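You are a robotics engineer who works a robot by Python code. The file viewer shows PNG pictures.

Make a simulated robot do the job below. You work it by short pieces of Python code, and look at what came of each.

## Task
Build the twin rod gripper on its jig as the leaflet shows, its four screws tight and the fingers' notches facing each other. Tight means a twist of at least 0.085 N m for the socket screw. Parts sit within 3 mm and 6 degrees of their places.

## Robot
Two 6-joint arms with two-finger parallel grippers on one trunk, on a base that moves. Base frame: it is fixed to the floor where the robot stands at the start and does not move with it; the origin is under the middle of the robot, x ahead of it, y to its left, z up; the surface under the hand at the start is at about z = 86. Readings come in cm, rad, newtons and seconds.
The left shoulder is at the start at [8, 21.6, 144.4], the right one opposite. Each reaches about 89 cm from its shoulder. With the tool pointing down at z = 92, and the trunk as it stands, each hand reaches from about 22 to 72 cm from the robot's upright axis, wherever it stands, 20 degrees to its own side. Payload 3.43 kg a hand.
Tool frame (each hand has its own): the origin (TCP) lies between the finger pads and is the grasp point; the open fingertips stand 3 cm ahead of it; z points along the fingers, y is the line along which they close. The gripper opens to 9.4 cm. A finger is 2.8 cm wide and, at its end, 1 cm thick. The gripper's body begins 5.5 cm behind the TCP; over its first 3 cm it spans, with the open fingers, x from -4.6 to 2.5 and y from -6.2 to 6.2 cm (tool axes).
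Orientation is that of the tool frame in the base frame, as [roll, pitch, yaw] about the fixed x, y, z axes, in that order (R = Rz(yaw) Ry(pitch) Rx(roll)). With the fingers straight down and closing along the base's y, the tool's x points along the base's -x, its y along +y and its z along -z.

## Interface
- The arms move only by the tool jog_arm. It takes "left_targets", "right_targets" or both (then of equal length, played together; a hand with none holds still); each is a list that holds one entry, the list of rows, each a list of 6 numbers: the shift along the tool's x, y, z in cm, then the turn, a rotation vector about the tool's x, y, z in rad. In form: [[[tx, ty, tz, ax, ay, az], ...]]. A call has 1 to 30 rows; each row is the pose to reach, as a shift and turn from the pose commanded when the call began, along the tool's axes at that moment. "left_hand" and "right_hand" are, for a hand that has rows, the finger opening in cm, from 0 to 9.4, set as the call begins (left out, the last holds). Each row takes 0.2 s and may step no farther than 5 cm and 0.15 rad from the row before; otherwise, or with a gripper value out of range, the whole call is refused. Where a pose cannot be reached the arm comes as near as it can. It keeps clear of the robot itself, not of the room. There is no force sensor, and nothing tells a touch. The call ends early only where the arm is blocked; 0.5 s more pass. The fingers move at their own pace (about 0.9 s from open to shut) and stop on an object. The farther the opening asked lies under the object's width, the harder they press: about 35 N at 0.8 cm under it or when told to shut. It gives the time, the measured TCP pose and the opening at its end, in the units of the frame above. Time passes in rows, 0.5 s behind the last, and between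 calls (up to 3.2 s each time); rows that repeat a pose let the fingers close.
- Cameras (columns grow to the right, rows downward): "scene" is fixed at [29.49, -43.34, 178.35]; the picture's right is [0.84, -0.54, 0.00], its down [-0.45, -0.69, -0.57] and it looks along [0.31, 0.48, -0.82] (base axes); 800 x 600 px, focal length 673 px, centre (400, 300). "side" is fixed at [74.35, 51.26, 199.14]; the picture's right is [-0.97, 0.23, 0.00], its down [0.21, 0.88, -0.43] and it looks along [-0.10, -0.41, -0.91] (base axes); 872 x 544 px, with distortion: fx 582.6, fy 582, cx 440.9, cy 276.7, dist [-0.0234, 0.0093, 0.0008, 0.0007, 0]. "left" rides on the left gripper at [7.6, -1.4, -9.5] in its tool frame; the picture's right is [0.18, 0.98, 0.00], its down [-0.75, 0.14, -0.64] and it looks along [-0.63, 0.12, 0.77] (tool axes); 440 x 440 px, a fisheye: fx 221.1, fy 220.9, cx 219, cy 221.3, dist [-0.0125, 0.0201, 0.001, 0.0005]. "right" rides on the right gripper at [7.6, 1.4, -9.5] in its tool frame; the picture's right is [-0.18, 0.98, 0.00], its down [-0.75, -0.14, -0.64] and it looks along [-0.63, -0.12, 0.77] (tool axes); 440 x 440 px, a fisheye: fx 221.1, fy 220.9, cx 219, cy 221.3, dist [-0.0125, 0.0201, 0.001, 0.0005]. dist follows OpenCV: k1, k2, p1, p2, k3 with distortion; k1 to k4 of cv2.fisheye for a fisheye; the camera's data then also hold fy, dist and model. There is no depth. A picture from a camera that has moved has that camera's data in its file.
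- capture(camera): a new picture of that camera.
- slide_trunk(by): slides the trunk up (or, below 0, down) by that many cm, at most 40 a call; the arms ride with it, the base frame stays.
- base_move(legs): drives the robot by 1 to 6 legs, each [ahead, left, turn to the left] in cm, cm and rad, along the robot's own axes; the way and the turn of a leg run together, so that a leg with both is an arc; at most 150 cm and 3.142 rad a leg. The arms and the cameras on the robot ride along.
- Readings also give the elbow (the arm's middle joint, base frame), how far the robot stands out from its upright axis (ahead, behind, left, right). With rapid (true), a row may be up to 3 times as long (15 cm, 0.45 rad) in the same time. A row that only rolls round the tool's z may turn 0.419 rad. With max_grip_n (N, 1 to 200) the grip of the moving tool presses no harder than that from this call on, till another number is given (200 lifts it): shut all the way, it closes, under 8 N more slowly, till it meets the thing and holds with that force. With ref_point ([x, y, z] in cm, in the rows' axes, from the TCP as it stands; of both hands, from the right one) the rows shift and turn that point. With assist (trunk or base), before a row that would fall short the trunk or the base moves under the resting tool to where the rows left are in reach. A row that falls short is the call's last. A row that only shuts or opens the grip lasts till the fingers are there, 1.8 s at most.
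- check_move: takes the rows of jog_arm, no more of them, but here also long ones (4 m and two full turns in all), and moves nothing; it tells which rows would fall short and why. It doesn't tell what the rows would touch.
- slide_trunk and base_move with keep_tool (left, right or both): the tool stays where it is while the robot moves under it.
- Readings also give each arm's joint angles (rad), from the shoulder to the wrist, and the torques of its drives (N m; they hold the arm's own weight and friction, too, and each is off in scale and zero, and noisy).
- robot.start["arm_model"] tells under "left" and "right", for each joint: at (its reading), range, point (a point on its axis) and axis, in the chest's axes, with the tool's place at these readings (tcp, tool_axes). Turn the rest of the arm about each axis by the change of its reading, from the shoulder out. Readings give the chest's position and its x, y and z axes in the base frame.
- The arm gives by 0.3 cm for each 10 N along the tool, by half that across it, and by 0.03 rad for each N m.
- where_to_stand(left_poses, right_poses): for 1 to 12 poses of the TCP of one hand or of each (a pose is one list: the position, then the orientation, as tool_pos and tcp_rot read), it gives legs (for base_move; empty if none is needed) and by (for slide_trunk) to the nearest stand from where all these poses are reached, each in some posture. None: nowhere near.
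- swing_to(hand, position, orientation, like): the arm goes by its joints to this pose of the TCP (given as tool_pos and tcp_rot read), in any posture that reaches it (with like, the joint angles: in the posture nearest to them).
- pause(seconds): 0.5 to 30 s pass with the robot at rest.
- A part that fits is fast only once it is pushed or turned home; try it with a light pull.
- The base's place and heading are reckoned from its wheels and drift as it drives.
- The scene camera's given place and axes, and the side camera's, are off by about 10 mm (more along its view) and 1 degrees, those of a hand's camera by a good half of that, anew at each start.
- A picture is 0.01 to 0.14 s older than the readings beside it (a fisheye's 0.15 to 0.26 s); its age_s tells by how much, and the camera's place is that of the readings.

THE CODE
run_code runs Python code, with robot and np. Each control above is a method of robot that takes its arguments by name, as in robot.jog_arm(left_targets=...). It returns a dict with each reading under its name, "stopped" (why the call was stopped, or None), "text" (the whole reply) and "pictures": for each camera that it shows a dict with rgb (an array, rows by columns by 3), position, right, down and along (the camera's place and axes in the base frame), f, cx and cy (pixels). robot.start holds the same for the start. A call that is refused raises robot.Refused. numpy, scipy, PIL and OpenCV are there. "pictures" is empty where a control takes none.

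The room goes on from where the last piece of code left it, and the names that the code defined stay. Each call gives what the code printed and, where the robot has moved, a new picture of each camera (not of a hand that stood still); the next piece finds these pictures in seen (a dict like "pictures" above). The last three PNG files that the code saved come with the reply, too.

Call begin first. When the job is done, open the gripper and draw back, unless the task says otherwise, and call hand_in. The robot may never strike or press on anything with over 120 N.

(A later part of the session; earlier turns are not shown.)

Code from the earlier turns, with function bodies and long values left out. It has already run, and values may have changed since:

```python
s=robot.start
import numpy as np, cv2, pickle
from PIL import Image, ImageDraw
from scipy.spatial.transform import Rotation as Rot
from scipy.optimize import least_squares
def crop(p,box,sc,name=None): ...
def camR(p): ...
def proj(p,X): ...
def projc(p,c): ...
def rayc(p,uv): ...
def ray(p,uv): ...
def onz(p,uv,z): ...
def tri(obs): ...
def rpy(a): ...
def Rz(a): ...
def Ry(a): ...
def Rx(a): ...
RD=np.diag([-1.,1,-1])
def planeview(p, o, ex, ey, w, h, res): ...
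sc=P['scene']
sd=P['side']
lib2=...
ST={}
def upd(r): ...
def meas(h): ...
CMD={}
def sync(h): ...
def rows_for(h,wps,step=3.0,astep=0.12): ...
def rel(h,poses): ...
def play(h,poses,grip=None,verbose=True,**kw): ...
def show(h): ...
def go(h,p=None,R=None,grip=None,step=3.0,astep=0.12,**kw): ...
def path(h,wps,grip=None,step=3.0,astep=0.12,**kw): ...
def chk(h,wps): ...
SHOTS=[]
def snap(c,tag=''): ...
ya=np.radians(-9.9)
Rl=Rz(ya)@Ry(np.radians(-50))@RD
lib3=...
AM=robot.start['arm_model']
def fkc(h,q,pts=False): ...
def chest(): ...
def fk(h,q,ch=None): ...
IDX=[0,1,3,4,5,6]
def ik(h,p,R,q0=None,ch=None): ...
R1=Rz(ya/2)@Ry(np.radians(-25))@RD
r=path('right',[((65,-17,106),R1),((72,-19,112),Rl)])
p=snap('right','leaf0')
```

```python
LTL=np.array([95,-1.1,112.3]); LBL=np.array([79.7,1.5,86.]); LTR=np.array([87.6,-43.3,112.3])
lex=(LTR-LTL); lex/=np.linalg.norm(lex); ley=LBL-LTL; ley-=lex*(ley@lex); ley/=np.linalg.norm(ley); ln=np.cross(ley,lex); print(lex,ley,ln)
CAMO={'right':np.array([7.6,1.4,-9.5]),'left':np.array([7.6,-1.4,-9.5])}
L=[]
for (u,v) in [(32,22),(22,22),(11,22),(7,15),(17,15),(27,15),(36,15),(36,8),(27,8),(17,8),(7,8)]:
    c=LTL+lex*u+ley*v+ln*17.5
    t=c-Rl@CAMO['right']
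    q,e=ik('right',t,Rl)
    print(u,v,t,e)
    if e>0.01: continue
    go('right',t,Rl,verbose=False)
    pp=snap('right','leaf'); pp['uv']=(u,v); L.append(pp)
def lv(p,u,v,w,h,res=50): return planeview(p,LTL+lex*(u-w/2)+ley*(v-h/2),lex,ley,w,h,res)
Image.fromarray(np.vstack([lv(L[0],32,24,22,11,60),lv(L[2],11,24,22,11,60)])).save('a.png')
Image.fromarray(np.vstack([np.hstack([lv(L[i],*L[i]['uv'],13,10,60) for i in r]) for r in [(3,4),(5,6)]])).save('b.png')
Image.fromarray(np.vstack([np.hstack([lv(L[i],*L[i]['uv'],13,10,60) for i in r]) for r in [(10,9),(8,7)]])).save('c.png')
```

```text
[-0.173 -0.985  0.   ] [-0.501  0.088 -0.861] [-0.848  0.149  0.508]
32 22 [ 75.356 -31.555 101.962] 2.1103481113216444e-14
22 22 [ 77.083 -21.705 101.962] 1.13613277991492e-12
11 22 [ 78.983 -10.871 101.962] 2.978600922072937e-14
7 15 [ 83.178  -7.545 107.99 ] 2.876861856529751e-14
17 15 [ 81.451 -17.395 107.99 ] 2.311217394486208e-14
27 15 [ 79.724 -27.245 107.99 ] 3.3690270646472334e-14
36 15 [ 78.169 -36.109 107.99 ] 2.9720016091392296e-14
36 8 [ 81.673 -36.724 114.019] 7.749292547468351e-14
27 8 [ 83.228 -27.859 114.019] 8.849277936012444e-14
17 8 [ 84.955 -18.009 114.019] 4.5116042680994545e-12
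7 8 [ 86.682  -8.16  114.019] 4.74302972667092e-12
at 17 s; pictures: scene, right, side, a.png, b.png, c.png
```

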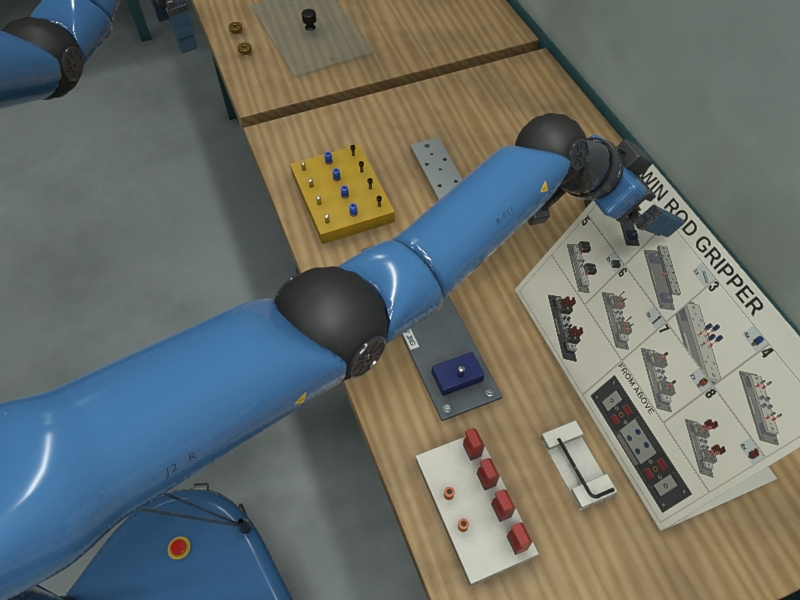

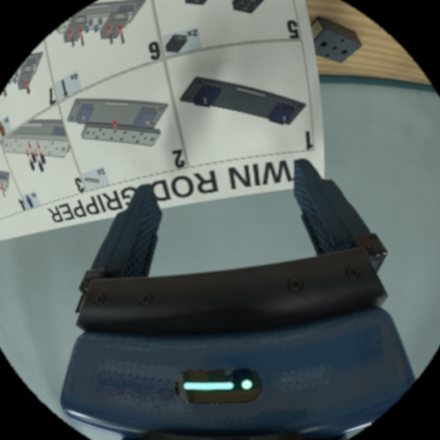

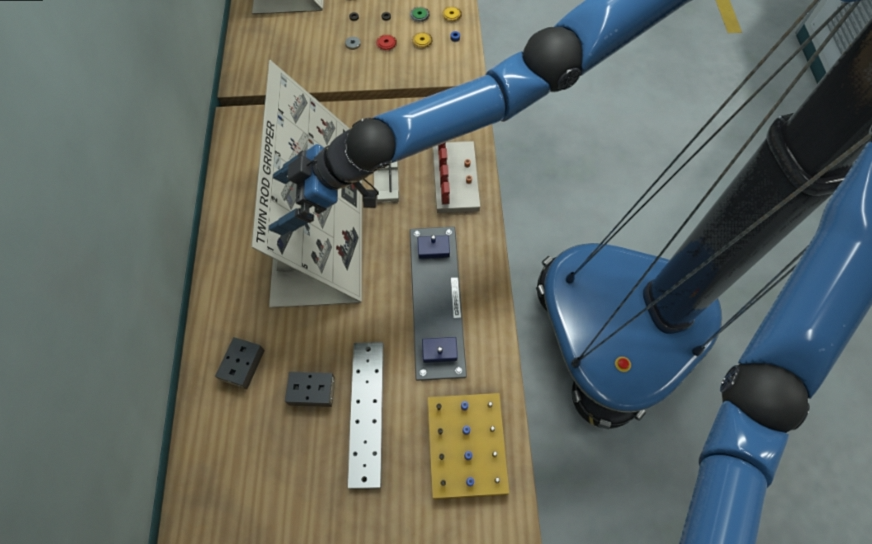

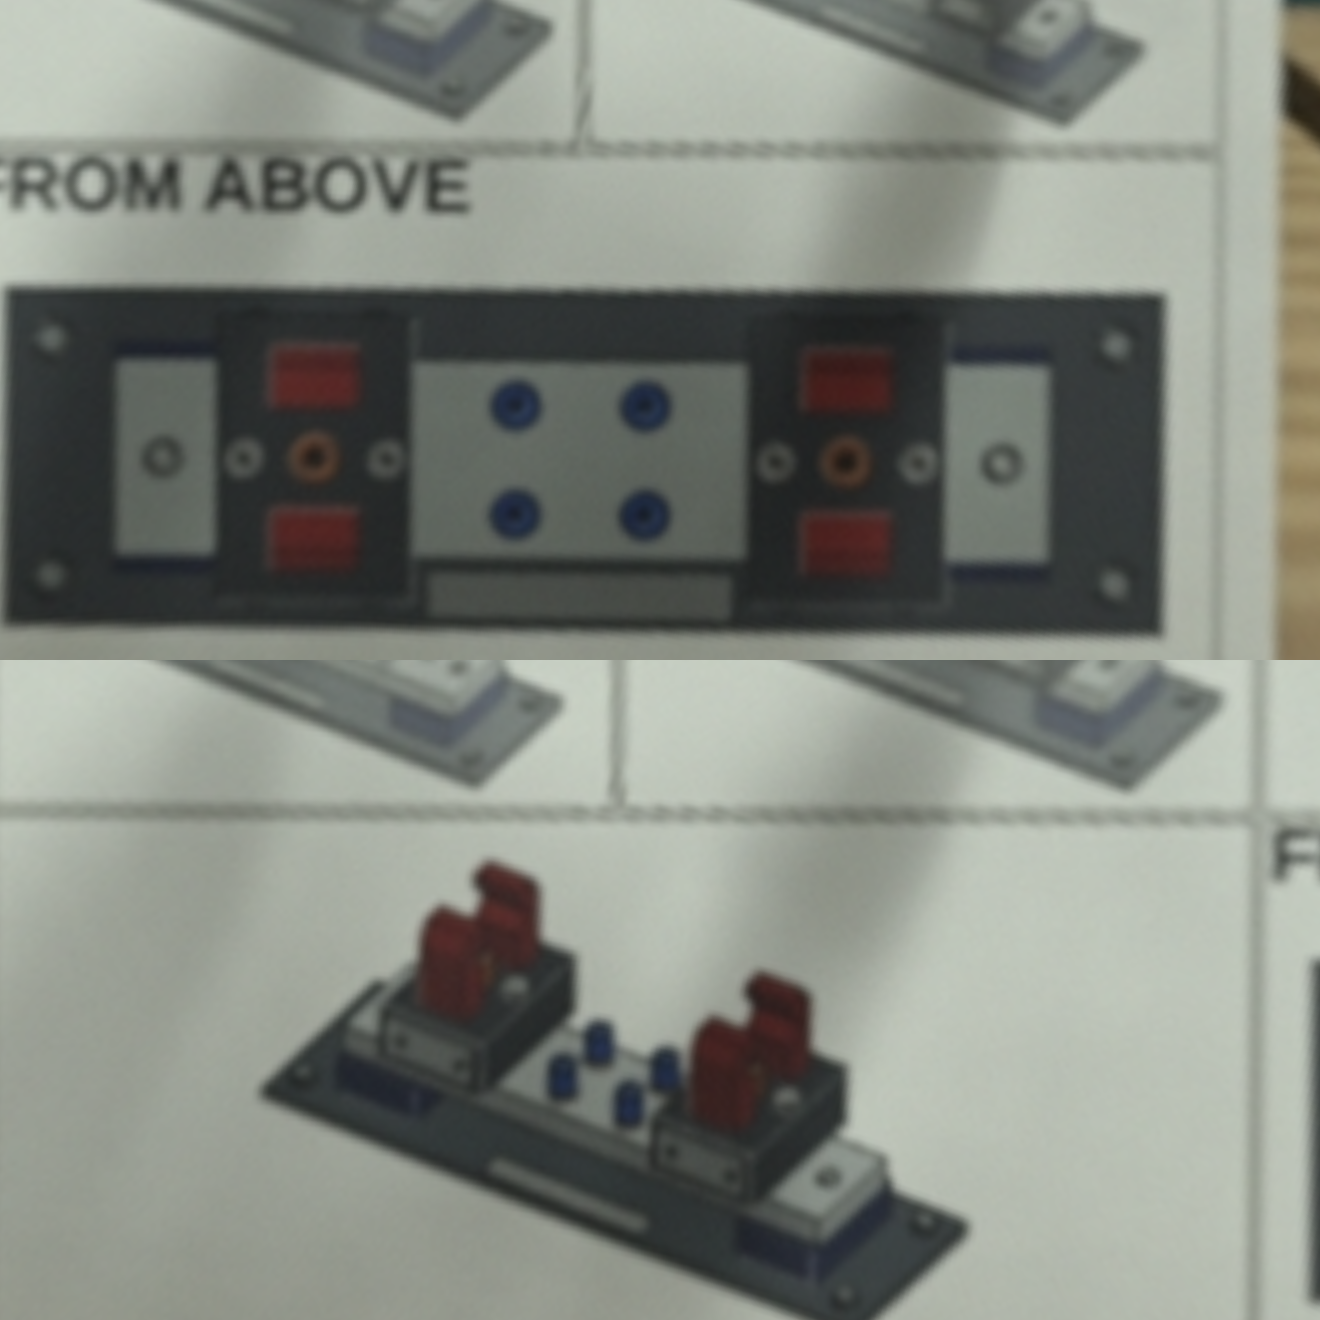

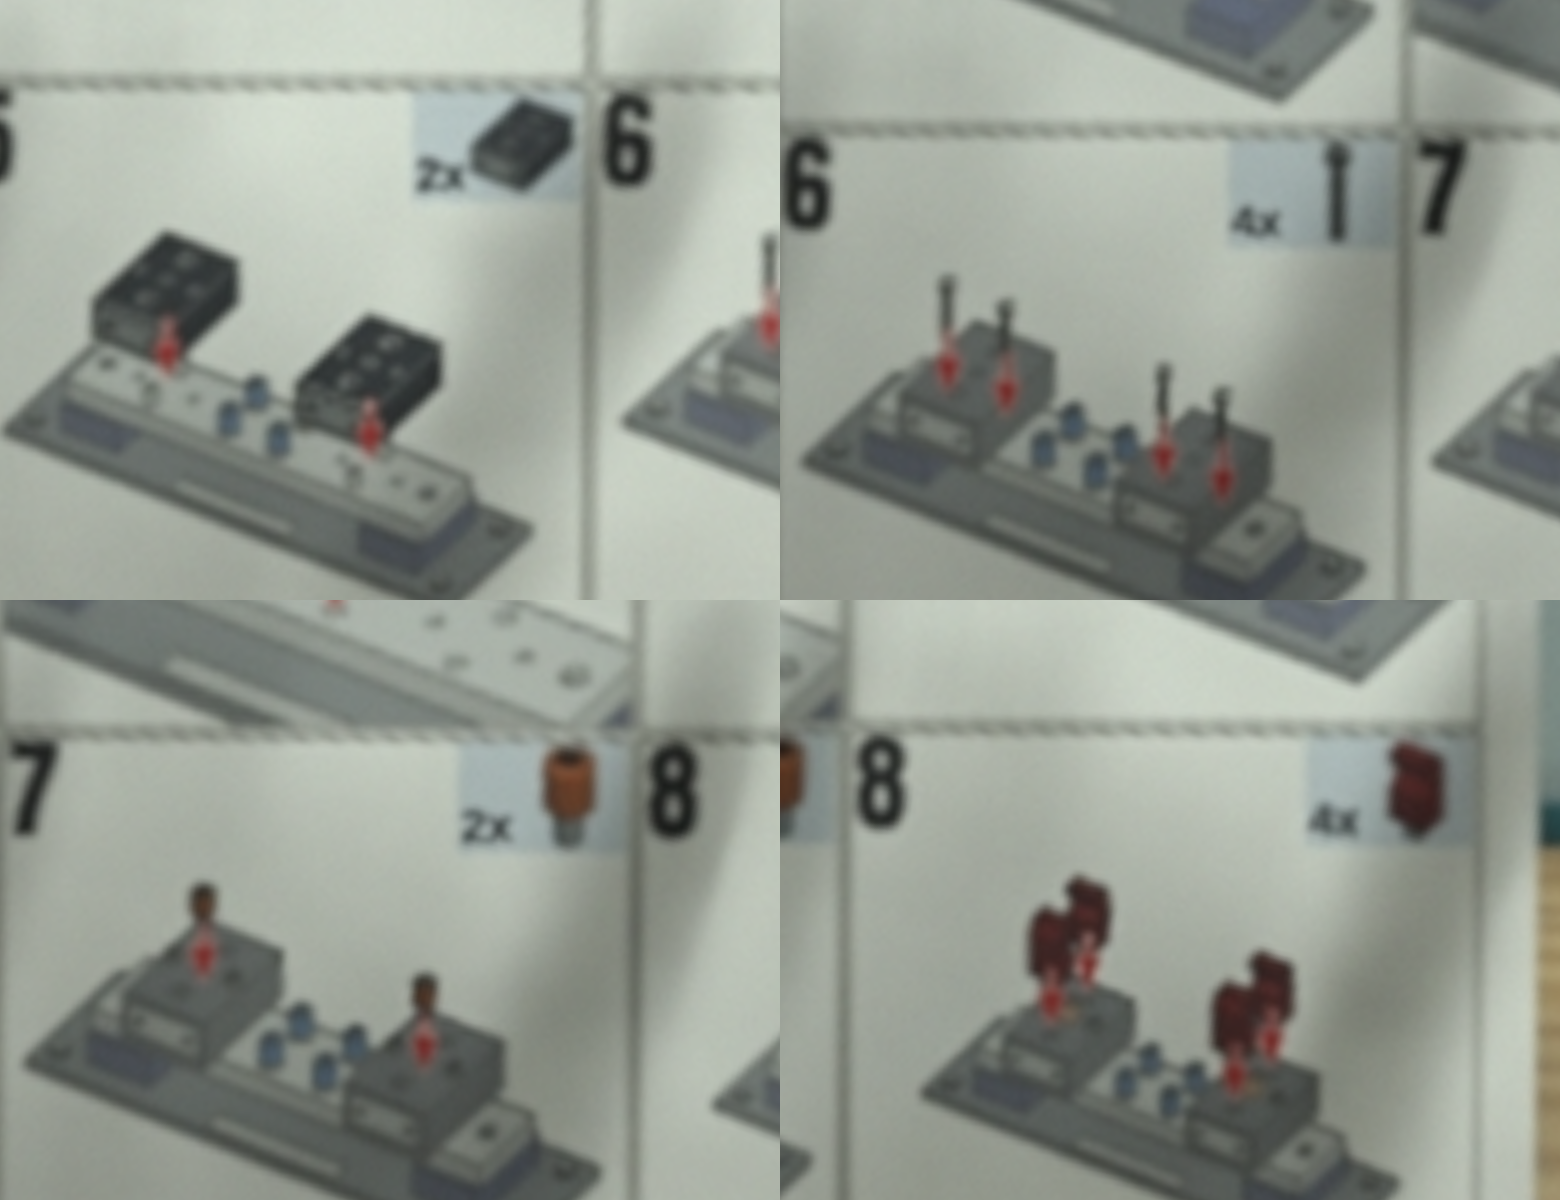

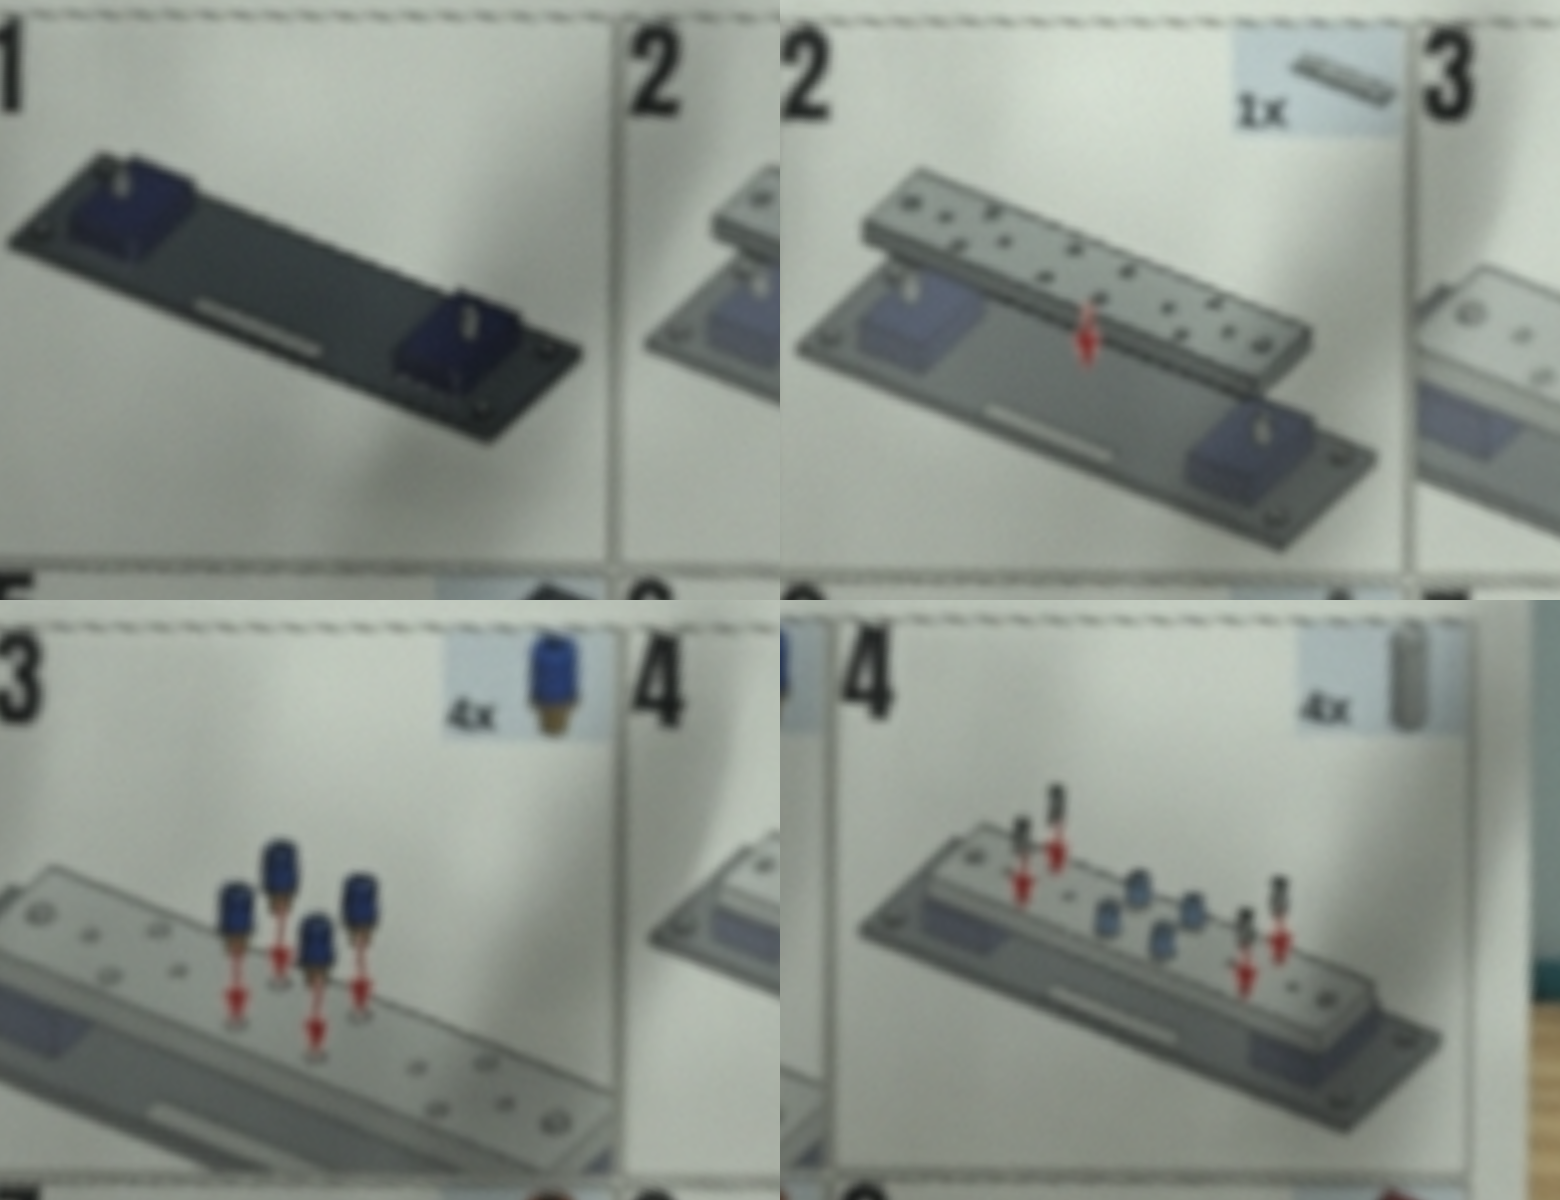

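```python
go('right',(72,-15,114),Rl)
TR=Rz(ya)
def T2W(a,b,z): return TR@np.array([a,b,z],float)
def W2T(X): return np.array(X)@TR
print('base front',W2T(onz(sd,[(545,290),(560,250),(575,385),(537,290)],20)))
print('blocks',W2T(onz(sd,[(310,387),(241,361)],89)))
print('yellow',W2T(onz(sd,[(429,397),(499,393),(509,493),(432,498)],88.5)))
print('tray',W2T(onz(sd,[(434,142),(474,141),(480,208),(437,210),(385,180)],87)))
print('jig',W2T(onz(sd,[(440,349.5),(433.5,238)],89.5)))
def reach(h,stand,dz,a,b,z,yaw=0,tilt=0):
    c=T2W(stand[0],stand[1],144.4+dz); C=TR
    sg=1 if h=='left' else -1
    q,e=ik(h,T2W(a,b,z),TR@Rz(yaw)@Ry(-tilt)@RD,q0=[0,0.6,0,1.2,0,-1.8,0],ch=(c,C))
    return q,e
for dz in (0,6):
  print('dz',dz)
  for d in (35,40,45,50,55,60,65,70,75):
    print(d,[ (z,round(reach('left',(0,0),dz,d,10,z)[1],1), round(reach('left',(0,0),dz,d,10,z)[0][5],2)) for z in (88,95,100,105,110)])
```

```text
right t=19 pos [ 72.   -14.98 113.98] err [ 0.    0.02 -0.02] rerr [ 0.002 -0.001  0.   ] w 9.42
base front [[ 24.818 -13.723  20.   ]
 [ 17.553 -28.53   20.   ]
 [ 19.81   19.141  20.   ]
 [ 27.505 -13.882  20.   ]]
blocks [[ 87.874  33.542  89.   ]
 [101.615  27.568  89.   ]]
yellow [[65.142 36.679 88.5  ]
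 [51.691 36.697 88.5  ]
 [51.728 54.859 88.5  ]
 [65.534 54.886 88.5  ]]
tray [[ 60.875 -24.955  87.   ]
 [ 51.306 -24.687  87.   ]
 [ 51.523  -5.872  87.   ]
 [ 61.221  -5.916  87.   ]
 [ 72.759 -14.727  87.   ]]
jig [[62.502 27.644 89.5  ]
 [62.437  2.604 89.5  ]]
dz 0
35 [(88, 0.0, np.float64(-1.7)), (95, 0.0, np.float64(-1.92)), (100, 1.3, np.float64(-2.01)), (105, 4.0, np.float64(-2.01)), (110, 6.6, np.float64(-2.01))]
40 [(88, 0.0, np.float64(-1.7)), (95, 0.0, np.float64(-1.92)), (100, 1.3, np.float64(-2.01)), (105, 4.0, np.float64(-2.01)), (110, 6.6, np.float64(-2.01))]
45 [(88, 0.0, np.float64(-1.68)), (95, 0.0, np.float64(-1.9)), (100, 0.8, np.float64(-2.01)), (105, 3.6, np.float64(-2.01)), (110, 6.3, np.float64(-2.01))]
50 [(88, 0.0, np.float64(-1.64)), (95, 0.0, np.float64(-1.86)), (100, 0.0, np.float64(-2.01)), (105, 2.8, np.float64(-2.01)), (110, 5.6, np.float64(-2.01))]
55 [(88, 0.0, np.float64(-1.58)), (95, 0.0, np.float64(-1.8)), (100, 0.0, np.float64(-1.94)), (105, 1.5, np.float64(-2.01)), (110, 4.3, np.float64(-2.01))]
60 [(88, 0.0, np.float64(-1.47)), (95, 0.0, np.float64(-1.71)), (100, 0.0, np.float64(-1.85)), (105, 0.0, np.float64(-1.99)), (110, 2.5, np.float64(-2.01))]
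65 [(88, 0.0, np.float64(-1.15)), (95, 0.0, np.float64(-1.56)), (100, 0.0, np.float64(-1.73)), (105, 0.0, np.float64(-1.87)), (110, 0.0, np.float64(-1.99))]
70 [(88, 3.2, np.float64(-1.05)), (95, 0.7, np.float64(-1.23)), (100, 0.0, np.float64(-1.5)), (105, 0.0, np.float64(-1.69)), (110, 0.0, np.float64(-1.83))]
75 [(88, 6.5, np.float64(-0.97)), (95, 4.1, np.float64(-1.13)), (100, 2.7, np.float64(-1.25)), (105, 1.6, np.float64(-1.36)), (110, 0.7, np.float64(-1.46))]
dz 6
35 [(88, 0.0, np.float64(-1.51)), (95, 0.0, np.float64(-1.73)), (100, 0.0, np.float64(-1.89)), (105, 0.8, np.float64(-2.01)), (110, 3.5, np.float64(-2.01))]
40 [(88, 0.0, np.float64(-1.51)), (95, 0.0, np.float64(-1.73)), (100, 0.0, np.float64(-1.89)), (105, 0.7, np.float64(-2.01)), (110, 3.4, np.float64(-2.01))]
45 [(88, 0.0, np.float64(-1.49)), (95, 0.0, np.float64(-1.71)), (100, 0.0, np.float64(-1.87)), (105, 0.3, np.float64(-2.01)), (110, 3.1, np.float64(-2.01))]
50 [(88, 0.0, np.float64(-1.44)), (95, 0.0, np.float64(-1.67)), (100, 0.0, np.float64(-1.83)), (105, 0.0, np.float64(-1.98)), (110, 2.3, np.float64(-2.01))]
55 [(88, 0.0, np.float64(-1.36)), (95, 0.0, np.float64(-1.61)), (100, 0.0, np.float64(-1.77)), (105, 0.0, np.float64(-1.91)), (110, 1.0, np.float64(-2.01))]
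60 [(88, 0.0, np.float64(-1.16)), (95, 0.0, np.float64(-1.5)), (100, 0.0, np.float64(-1.67)), (105, 0.0, np.float64(-1.82)), (110, 0.0, np.float64(-1.96))]
65 [(88, 2.6, np.float64(-0.97)), (95, 0.0, np.float64(-1.28)), (100, 0.0, np.float64(-1.53)), (105, 0.0, np.float64(-1.7)), (110, 0.0, np.float64(-1.84))]
70 [(88, 5.8, np.float64(-0.9)), (95, 2.8, np.float64(-1.08)), (100, 1.1, np.float64(-1.2)), (105, 0.0, np.float64(-1.45)), (110, 0.0, np.float64(-1.65))]
75 [(88, 9.1, np.float64(-0.84)), (95, 6.1, np.float64(-0.99)), (100, 4.4, np.float64(-1.11)), (105, 2.9, np.float64(-1.22)), (110, 1.8, np.float64(-1.33))]
at 19 s; pictures: scene, right, side
```

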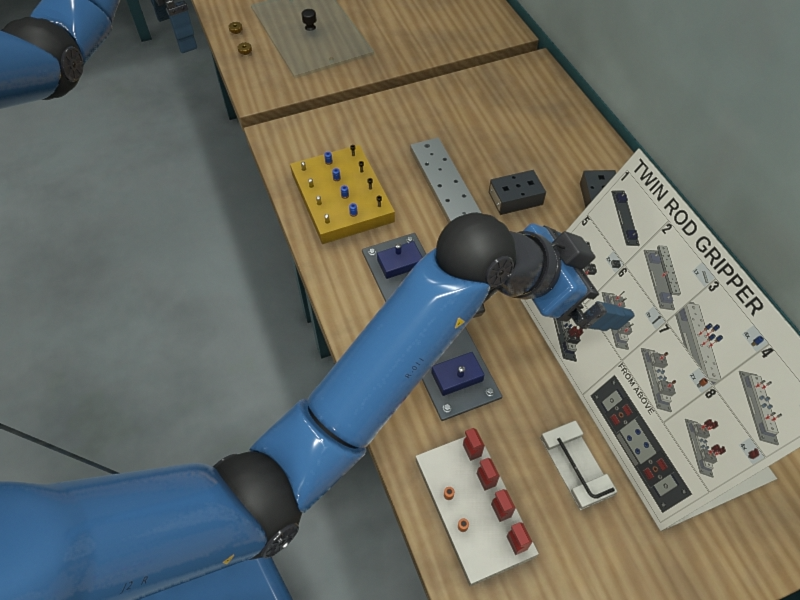

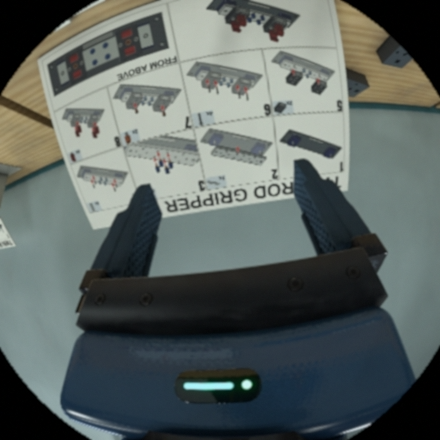

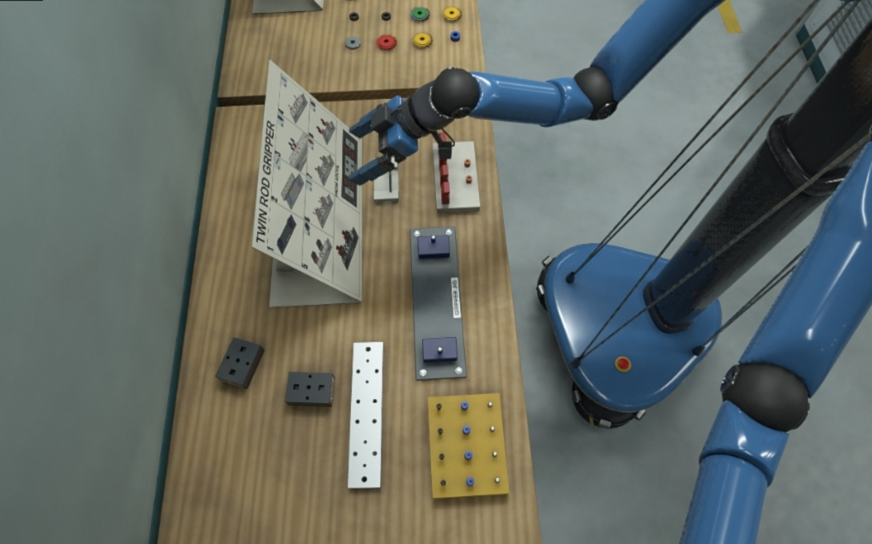

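```python
Rt=Ry(np.radians(-25))@RD
go('right',(48,-25,104),Rt)
go('left',(48,32,104),Rt)
r=upd(robot.slide_trunk(by=6)); print(r['text'])
for h in('left','right'): sync(h)
tgt=T2W(17,15.2,0); print(tgt)
```

```text
right t=22 pos [ 48.06 -25.07 104.1 ] err [ 0.06 -0.07  0.1 ] rerr [ 0.001 -0.002 -0.002] w 9.42
left t=25 pos [ 47.93  31.87 103.99] err [-0.07 -0.13 -0.01] rerr [0.001 0.004 0.002] w 9.41
time_s: 26.2
left_tool_pos: [47.98, 31.96, 109.94]
left_tcp_rot: [3.141, 0.432, -3.14]
left_grip_width: 9.41
left_joint angles: [0.318, 0.023, 0.0, 2.135, 0.131, -1.744, -0.265]
left_joint torques: [-2.05, 12.69, -2.95, 9.92, 0.14, 0.38, 0.27]
left_elbow: [12.04, 23.22, 114.06]
right_tool_pos: [48.05, -24.83, 109.9]
right_tcp_rot: [-3.14, 0.438, 3.137]
right_grip_width: 9.42
right_joint angles: [0.105, -0.017, 0.0, 2.18, 0.04, -1.726, -0.086]
right_joint torques: [-0.46, 8.72, -0.26, 6.16, 0.23, 0.28, 0.07]
right_elbow: [10.81, -22.04, 114.06]
trunk travel left (down, up): [-83.5, 0.5]
robot x, y, heading: [-0.34, -0.3, 0.002]
stands out: [50.6, 33.2, 38.1, 31.1]
chest position: [-0.06, -0.04, 150.29]
chest axes: [[1.0, 0.0, -0.0001], [0.0, 1.0, 0.0], [0.0001, 0.0, 1.0]]
[19.36  12.051  0.   ]
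at 26 s; pictures: scene, right, left, side
```

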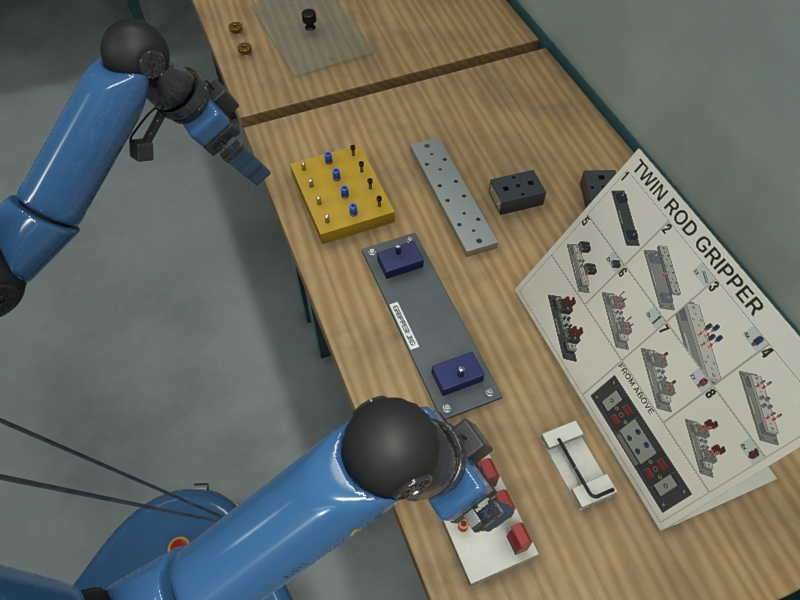

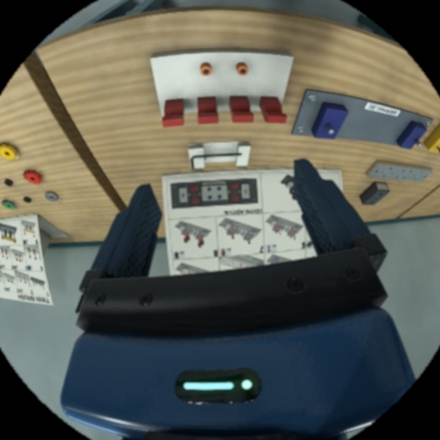

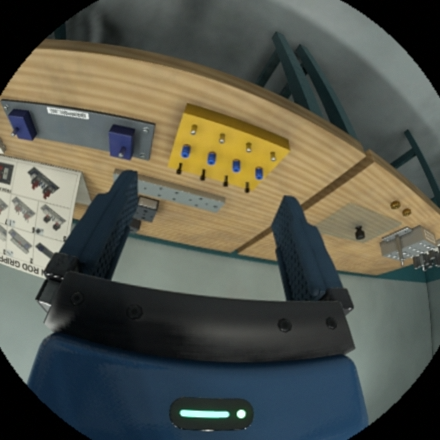

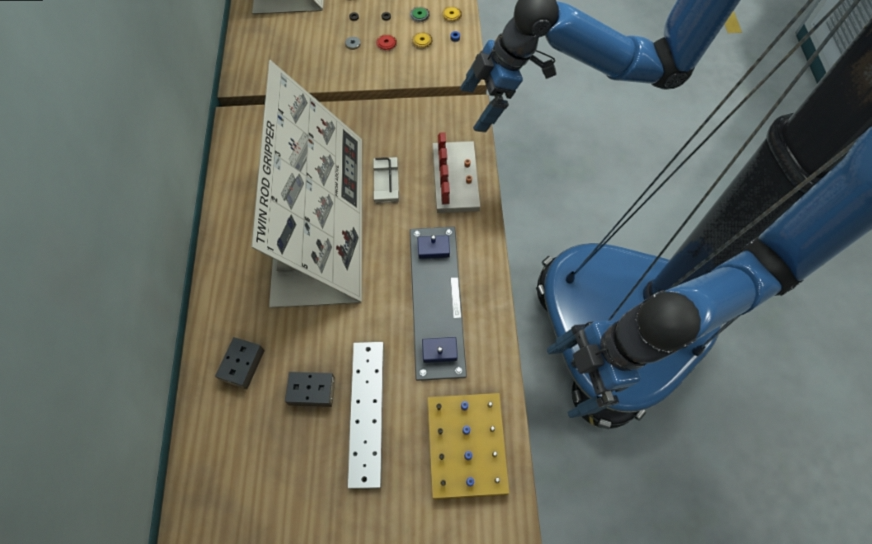

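```python
r=upd(robot.base_move(legs=[[0,0,float(ya)],[17,15.2,0]])); print(r['text'])
for h in('left','right'): sync(h)
```

```text
time_s: 29.2
left_tool_pos: [71.62, 35.16, 110.11]
left_tcp_rot: [3.138, 0.433, 2.972]
left_grip_width: 9.41
left_joint angles: [0.318, 0.024, 0.0, 2.135, 0.131, -1.744, -0.265]
left_joint torques: [-1.89, 12.05, -2.96, 9.55, -0.01, 0.62, 0.23]
left_elbow: [35.27, 32.46, 114.05]
right_tool_pos: [62.04, -20.9, 110.06]
right_tcp_rot: [-3.139, 0.439, 2.969]
right_grip_width: 9.42
right_joint angles: [0.106, -0.017, 0.0, 2.182, 0.042, -1.728, -0.087]
right_joint torques: [-0.09, 7.95, 0.16, 6.9, 0.35, 0.45, 0.06]
right_elbow: [26.15, -11.62, 113.88]
trunk travel left (down, up): [-83.4, 0.6]
robot x, y, heading: [18.64, 11.8, -0.168]
stands out: [50.4, 37.1, 38.0, 38.0]
chest position: [18.83, 11.75, 150.24]
chest axes: [[0.9856, -0.1689, 0.0015], [0.1689, 0.9856, 0.0014], [-0.0018, -0.0011, 1.0]]
at 29 s; pictures: scene, right, left, side
```

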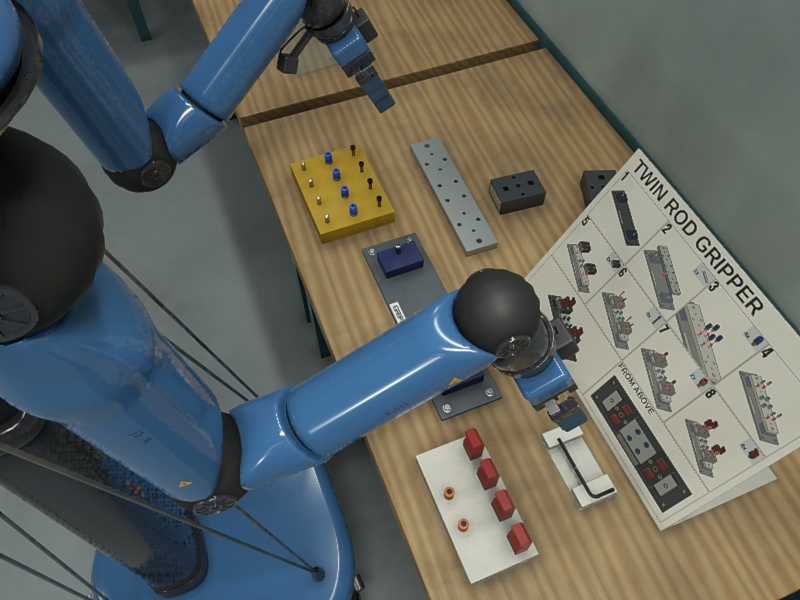

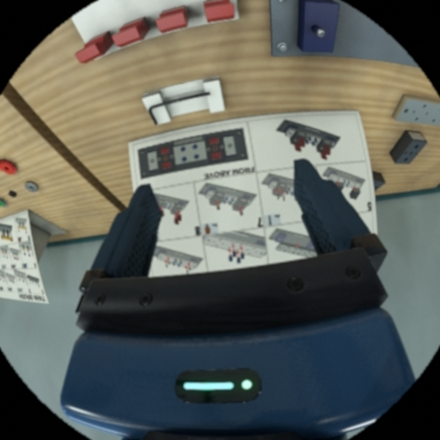

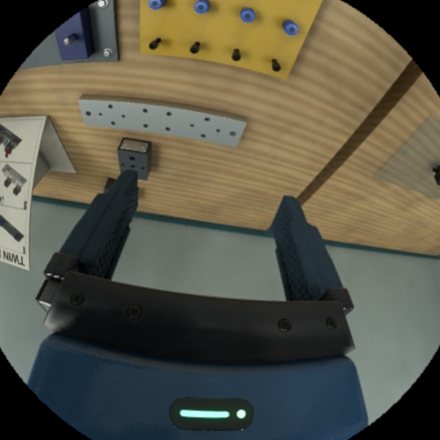

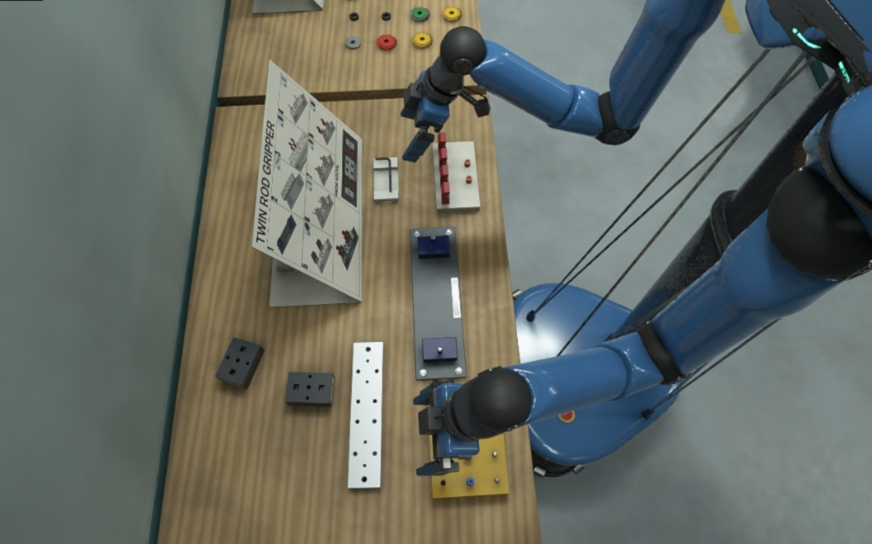

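```python
lib4 = r'''
TR=Rz(np.radians(-9.9))
def meas(h):
    r=ST['r']; return TR.T@np.array(r[h+'_tool_pos'],float), TR.T@rpy(r[h+'_tcp_rot'])
def chest():
    r=ST['r']; return TR.T@np.array(r['chest position']), TR.T@np.array(r['chest axes']).T
def toT(p):
    p=dict(p)
    for k in('position','right','down','along'): p[k]=TR.T@np.array(p[k])
    return p
def snap(c,tag=''):
    r=robot.capture(camera=c); p=toT(r['pictures'][c]); p['cam']=c; p['tag']=tag
    if c in('left','right'):
        p['tp'],p['tR']=meas(c); p['q']=np.array(ST['r'][c+'_joint angles']); p['cp'],p['cR']=CMD[c]; p['w']=ST['r'][c+'_grip_width']; p['ch']=chest()
        p['pos0']=p['position'].copy(); p['R0']=camR(p)
    p['id']=len(SHOTS); SHOTS.append(p); return p
def RT(yaw=0,tilt=0,roll=0):
    # degrees; tilt>0 swings the fingers away from the camera side
    return Rz(np.radians(yaw))@Ry(-np.radians(tilt))@Rx(np.radians(roll))@RD
def wait(t=0.5): return upd(robot.pause(seconds=t))
'''
open('lib4.py','w').write(lib4); exec(lib4)
for i in range(5):
    r=wait(1.0)
    print(r['left_tool_pos'],r['left_tcp_rot'],r['left_joint angles'],r['left_joint torques'],r['chest position'],r['chest axes'][2])
    p=robot.capture(camera='left')['pictures']['left']; print('   ',p['position'],p['along'],p['rgb'][100:103,100,0])
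for h in('left','right'): sync(h); print(CMD[h])
```

```text
[71.77, 35.38, 110.0] [-3.141, 0.43, 2.975] [0.318, 0.024, 0.0, 2.135, 0.131, -1.744, -0.265] [-1.24, 12.39, -2.5, 9.62, 0.15, 0.44, 0.24] [19.31, 12.05, 150.24] [0.0007, 0.0003, 1.0]
    [ 60.84  35.71 115.42] [ 0.901 -0.032 -0.433] [133 158 159]
[71.8, 35.31, 110.03] [3.141, 0.43, 2.975] [0.318, 0.024, 0.0, 2.135, 0.131, -1.744, -0.265] [-1.63, 12.5, -2.95, 9.58, 0.04, 0.41, 0.24] [19.11, 11.89, 150.18] [0.0, -0.0001, 1.0]
    [ 60.88  35.75 115.44] [ 0.902 -0.032 -0.431] [147 167 165]
[71.82, 35.32, 110.02] [3.141, 0.43, 2.975] [0.318, 0.024, 0.0, 2.135, 0.131, -1.744, -0.265] [-1.11, 11.83, -3.61, 9.38, 0.04, 0.52, 0.25] [19.13, 11.91, 150.18] [0.0002, 0.0, 1.0]
    [ 60.9   35.76 115.43] [ 0.902 -0.032 -0.431] [120 138 141]
[71.81, 35.32, 110.03] [3.141, 0.43, 2.975] [0.318, 0.024, 0.0, 2.135, 0.131, -1.744, -0.265] [-1.6, 12.12, -3.11, 9.58, 0.03, 0.46, 0.29] [19.12, 11.9, 150.18] [0.0002, 0.0, 1.0]
    [ 60.89  35.76 115.43] [ 0.902 -0.032 -0.431] [137 157 159]
[71.81, 35.32, 110.03] [3.141, 0.43, 2.975] [0.318, 0.024, 0.0, 2.135, 0.131, -1.744, -0.265] [-1.08, 12.0, -2.95, 9.76, 0.07, 0.45, 0.16] [19.12, 11.9, 150.18] [0.0002, 0.0, 1.0]
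    [ 60.89  35.76 115.43] [ 0.902 -0.032 -0.431] [128 149 149]
(array([ 64.668,  47.14 , 110.03 ]), array([[-0.909, -0.006,  0.417],
       [-0.006,  1.   ,  0.003],
       [-0.417,  0.001, -0.909]]))
(array([ 64.832,  -9.637, 110.13 ]), array([[-0.906,  0.001,  0.423],
       [-0.   ,  1.   , -0.003],
       [-0.423, -0.002, -0.906]]))
at 34 s; pictures: scene, side
```

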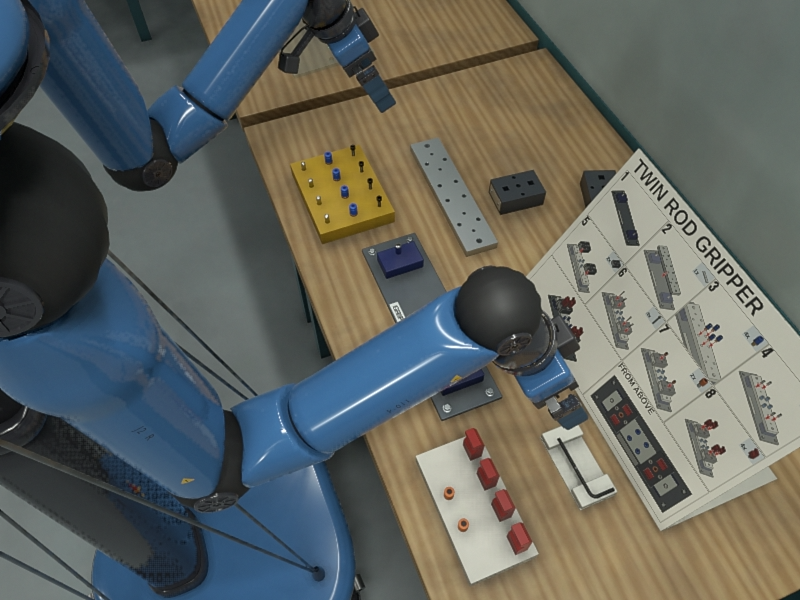

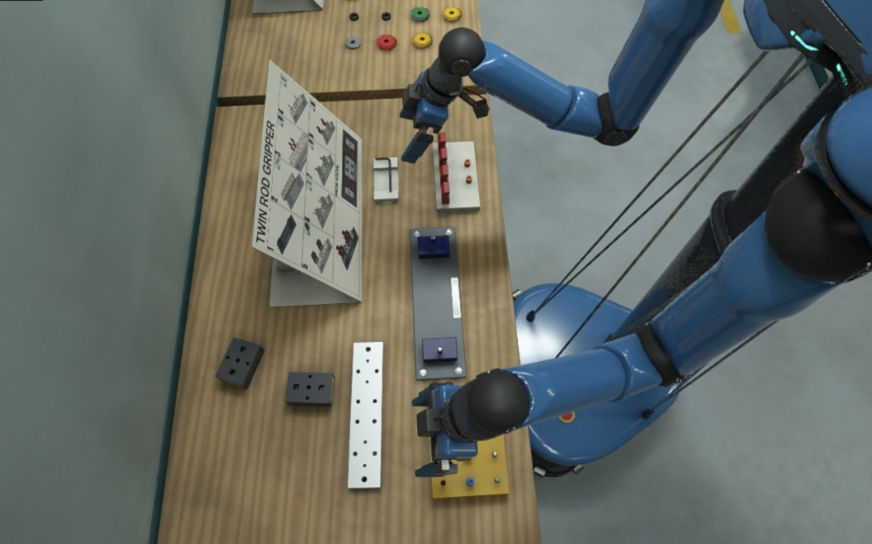

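```python
lib5 = r'''
def feas(h,wps,verbose=False):
    q=np.array(ST['r'][h+'_joint angles']); worst=0
    for p,R in rows_for(h,wps,4,0.25):
        q,e=ik(h,p,R,q); worst=max(worst,e)
    if verbose: print('feas',round(worst,3),q)
    return worst<0.02
def look(h,p,R,tag='',t=1.5,**kw):
    if not feas(h,[(p,R)]): print('infeasible',p); return None
    go(h,p,R,verbose=False,**kw); wait(t); return snap(h,tag)
def sheet(ps,name,cols=4,box=(0,0,440,300),sc=1):
    ims=[np.array(crop(p,box,sc)) for p in ps]
    while len(ims)%cols: ims.append(np.zeros_like(ims[0]))
    Image.fromarray(np.vstack([np.hstack(ims[i:i+cols]) for i in range(0,len(ims),cols)])).save(name)
'''
open('lib5.py','w').write(lib5); exec(lib5)
go('right',(55,-18,106),RT(0,20))
V=[((72,40,102),RT(0,10)),((77,38,95),RT(0,0)),((77,32,95),RT(0,0)),((76,44,95),RT(0,0)),((76,38,97),RT(45)),((76,40,97),RT(90)),((76,38,97),RT(45,15)),((80,38,96),RT(0,25)),((86,40,99),RT(0,40)),((78,36,98),RT(-45,15)),((76,36,97),RT(-90)),((76,38,97),RT(-45)),((77,38,98),RT(0,5,20)),((77,38,98),RT(0,5,-20)),((74,38,102),RT(0,0)),((78,38,93),RT(0,0))]
C1=[]
for p,R in V:
    o=look('left',np.array(p,float),R,'cal')
    if o: C1.append(o); print(o['id'],o['tp']-o['cp'],Rot.from_matrix(o['tR']@o['cR'].T).as_rotvec())
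sheet(C1,'a.png')
```

```text
right t=36 pos [ 54.839 -18.101 105.85 ] err [-0.161 -0.101 -0.15 ] rerr [ 0.003 -0.002  0.   ] w 9.42
12 [-0.085  0.051  0.04 ] [ 0.003 -0.006 -0.003]
13 [ 0.034 -0.061  0.03 ] [0.004 0.001 0.   ]
14 [0.046 0.054 0.   ] [0.004 0.001 0.   ]
15 [0.001 0.032 0.02 ] [ 0.002 -0.001 -0.002]
16 [ 0.102 -0.071  0.04 ] [-0.    -0.    -0.003]
17 [ 0.002 -0.099 -0.03 ] [ 0.001  0.003 -0.   ]
18 [0.104 0.092 0.07 ] [0.002 0.002 0.001]
19 [ 0.101 -0.124 -0.03 ] [-0.001 -0.003 -0.001]
20 [ 0.052  0.011 -0.09 ] [ 0.003 -0.003  0.001]
21 [ 0.124 -0.002 -0.01 ] [-0.002 -0.005  0.001]
22 [-0.015  0.041 -0.01 ] [ 0.002 -0.001 -0.   ]
23 [ 0.01  -0.128  0.17 ] [ 0.002 -0.     0.002]
24 [-0.016 -0.008 -0.09 ] [ 0.001 -0.004 -0.003]
25 [ 0.015 -0.064  0.17 ] [ 0.004 -0.005 -0.   ]
26 [-0.027 -0.087  0.04 ] [0.002 0.    0.001]
27 [-0.063 -0.055 -0.01 ] [0.002 0.    0.001]
at 86 s; pictures: scene, right, left, side, a.png
```

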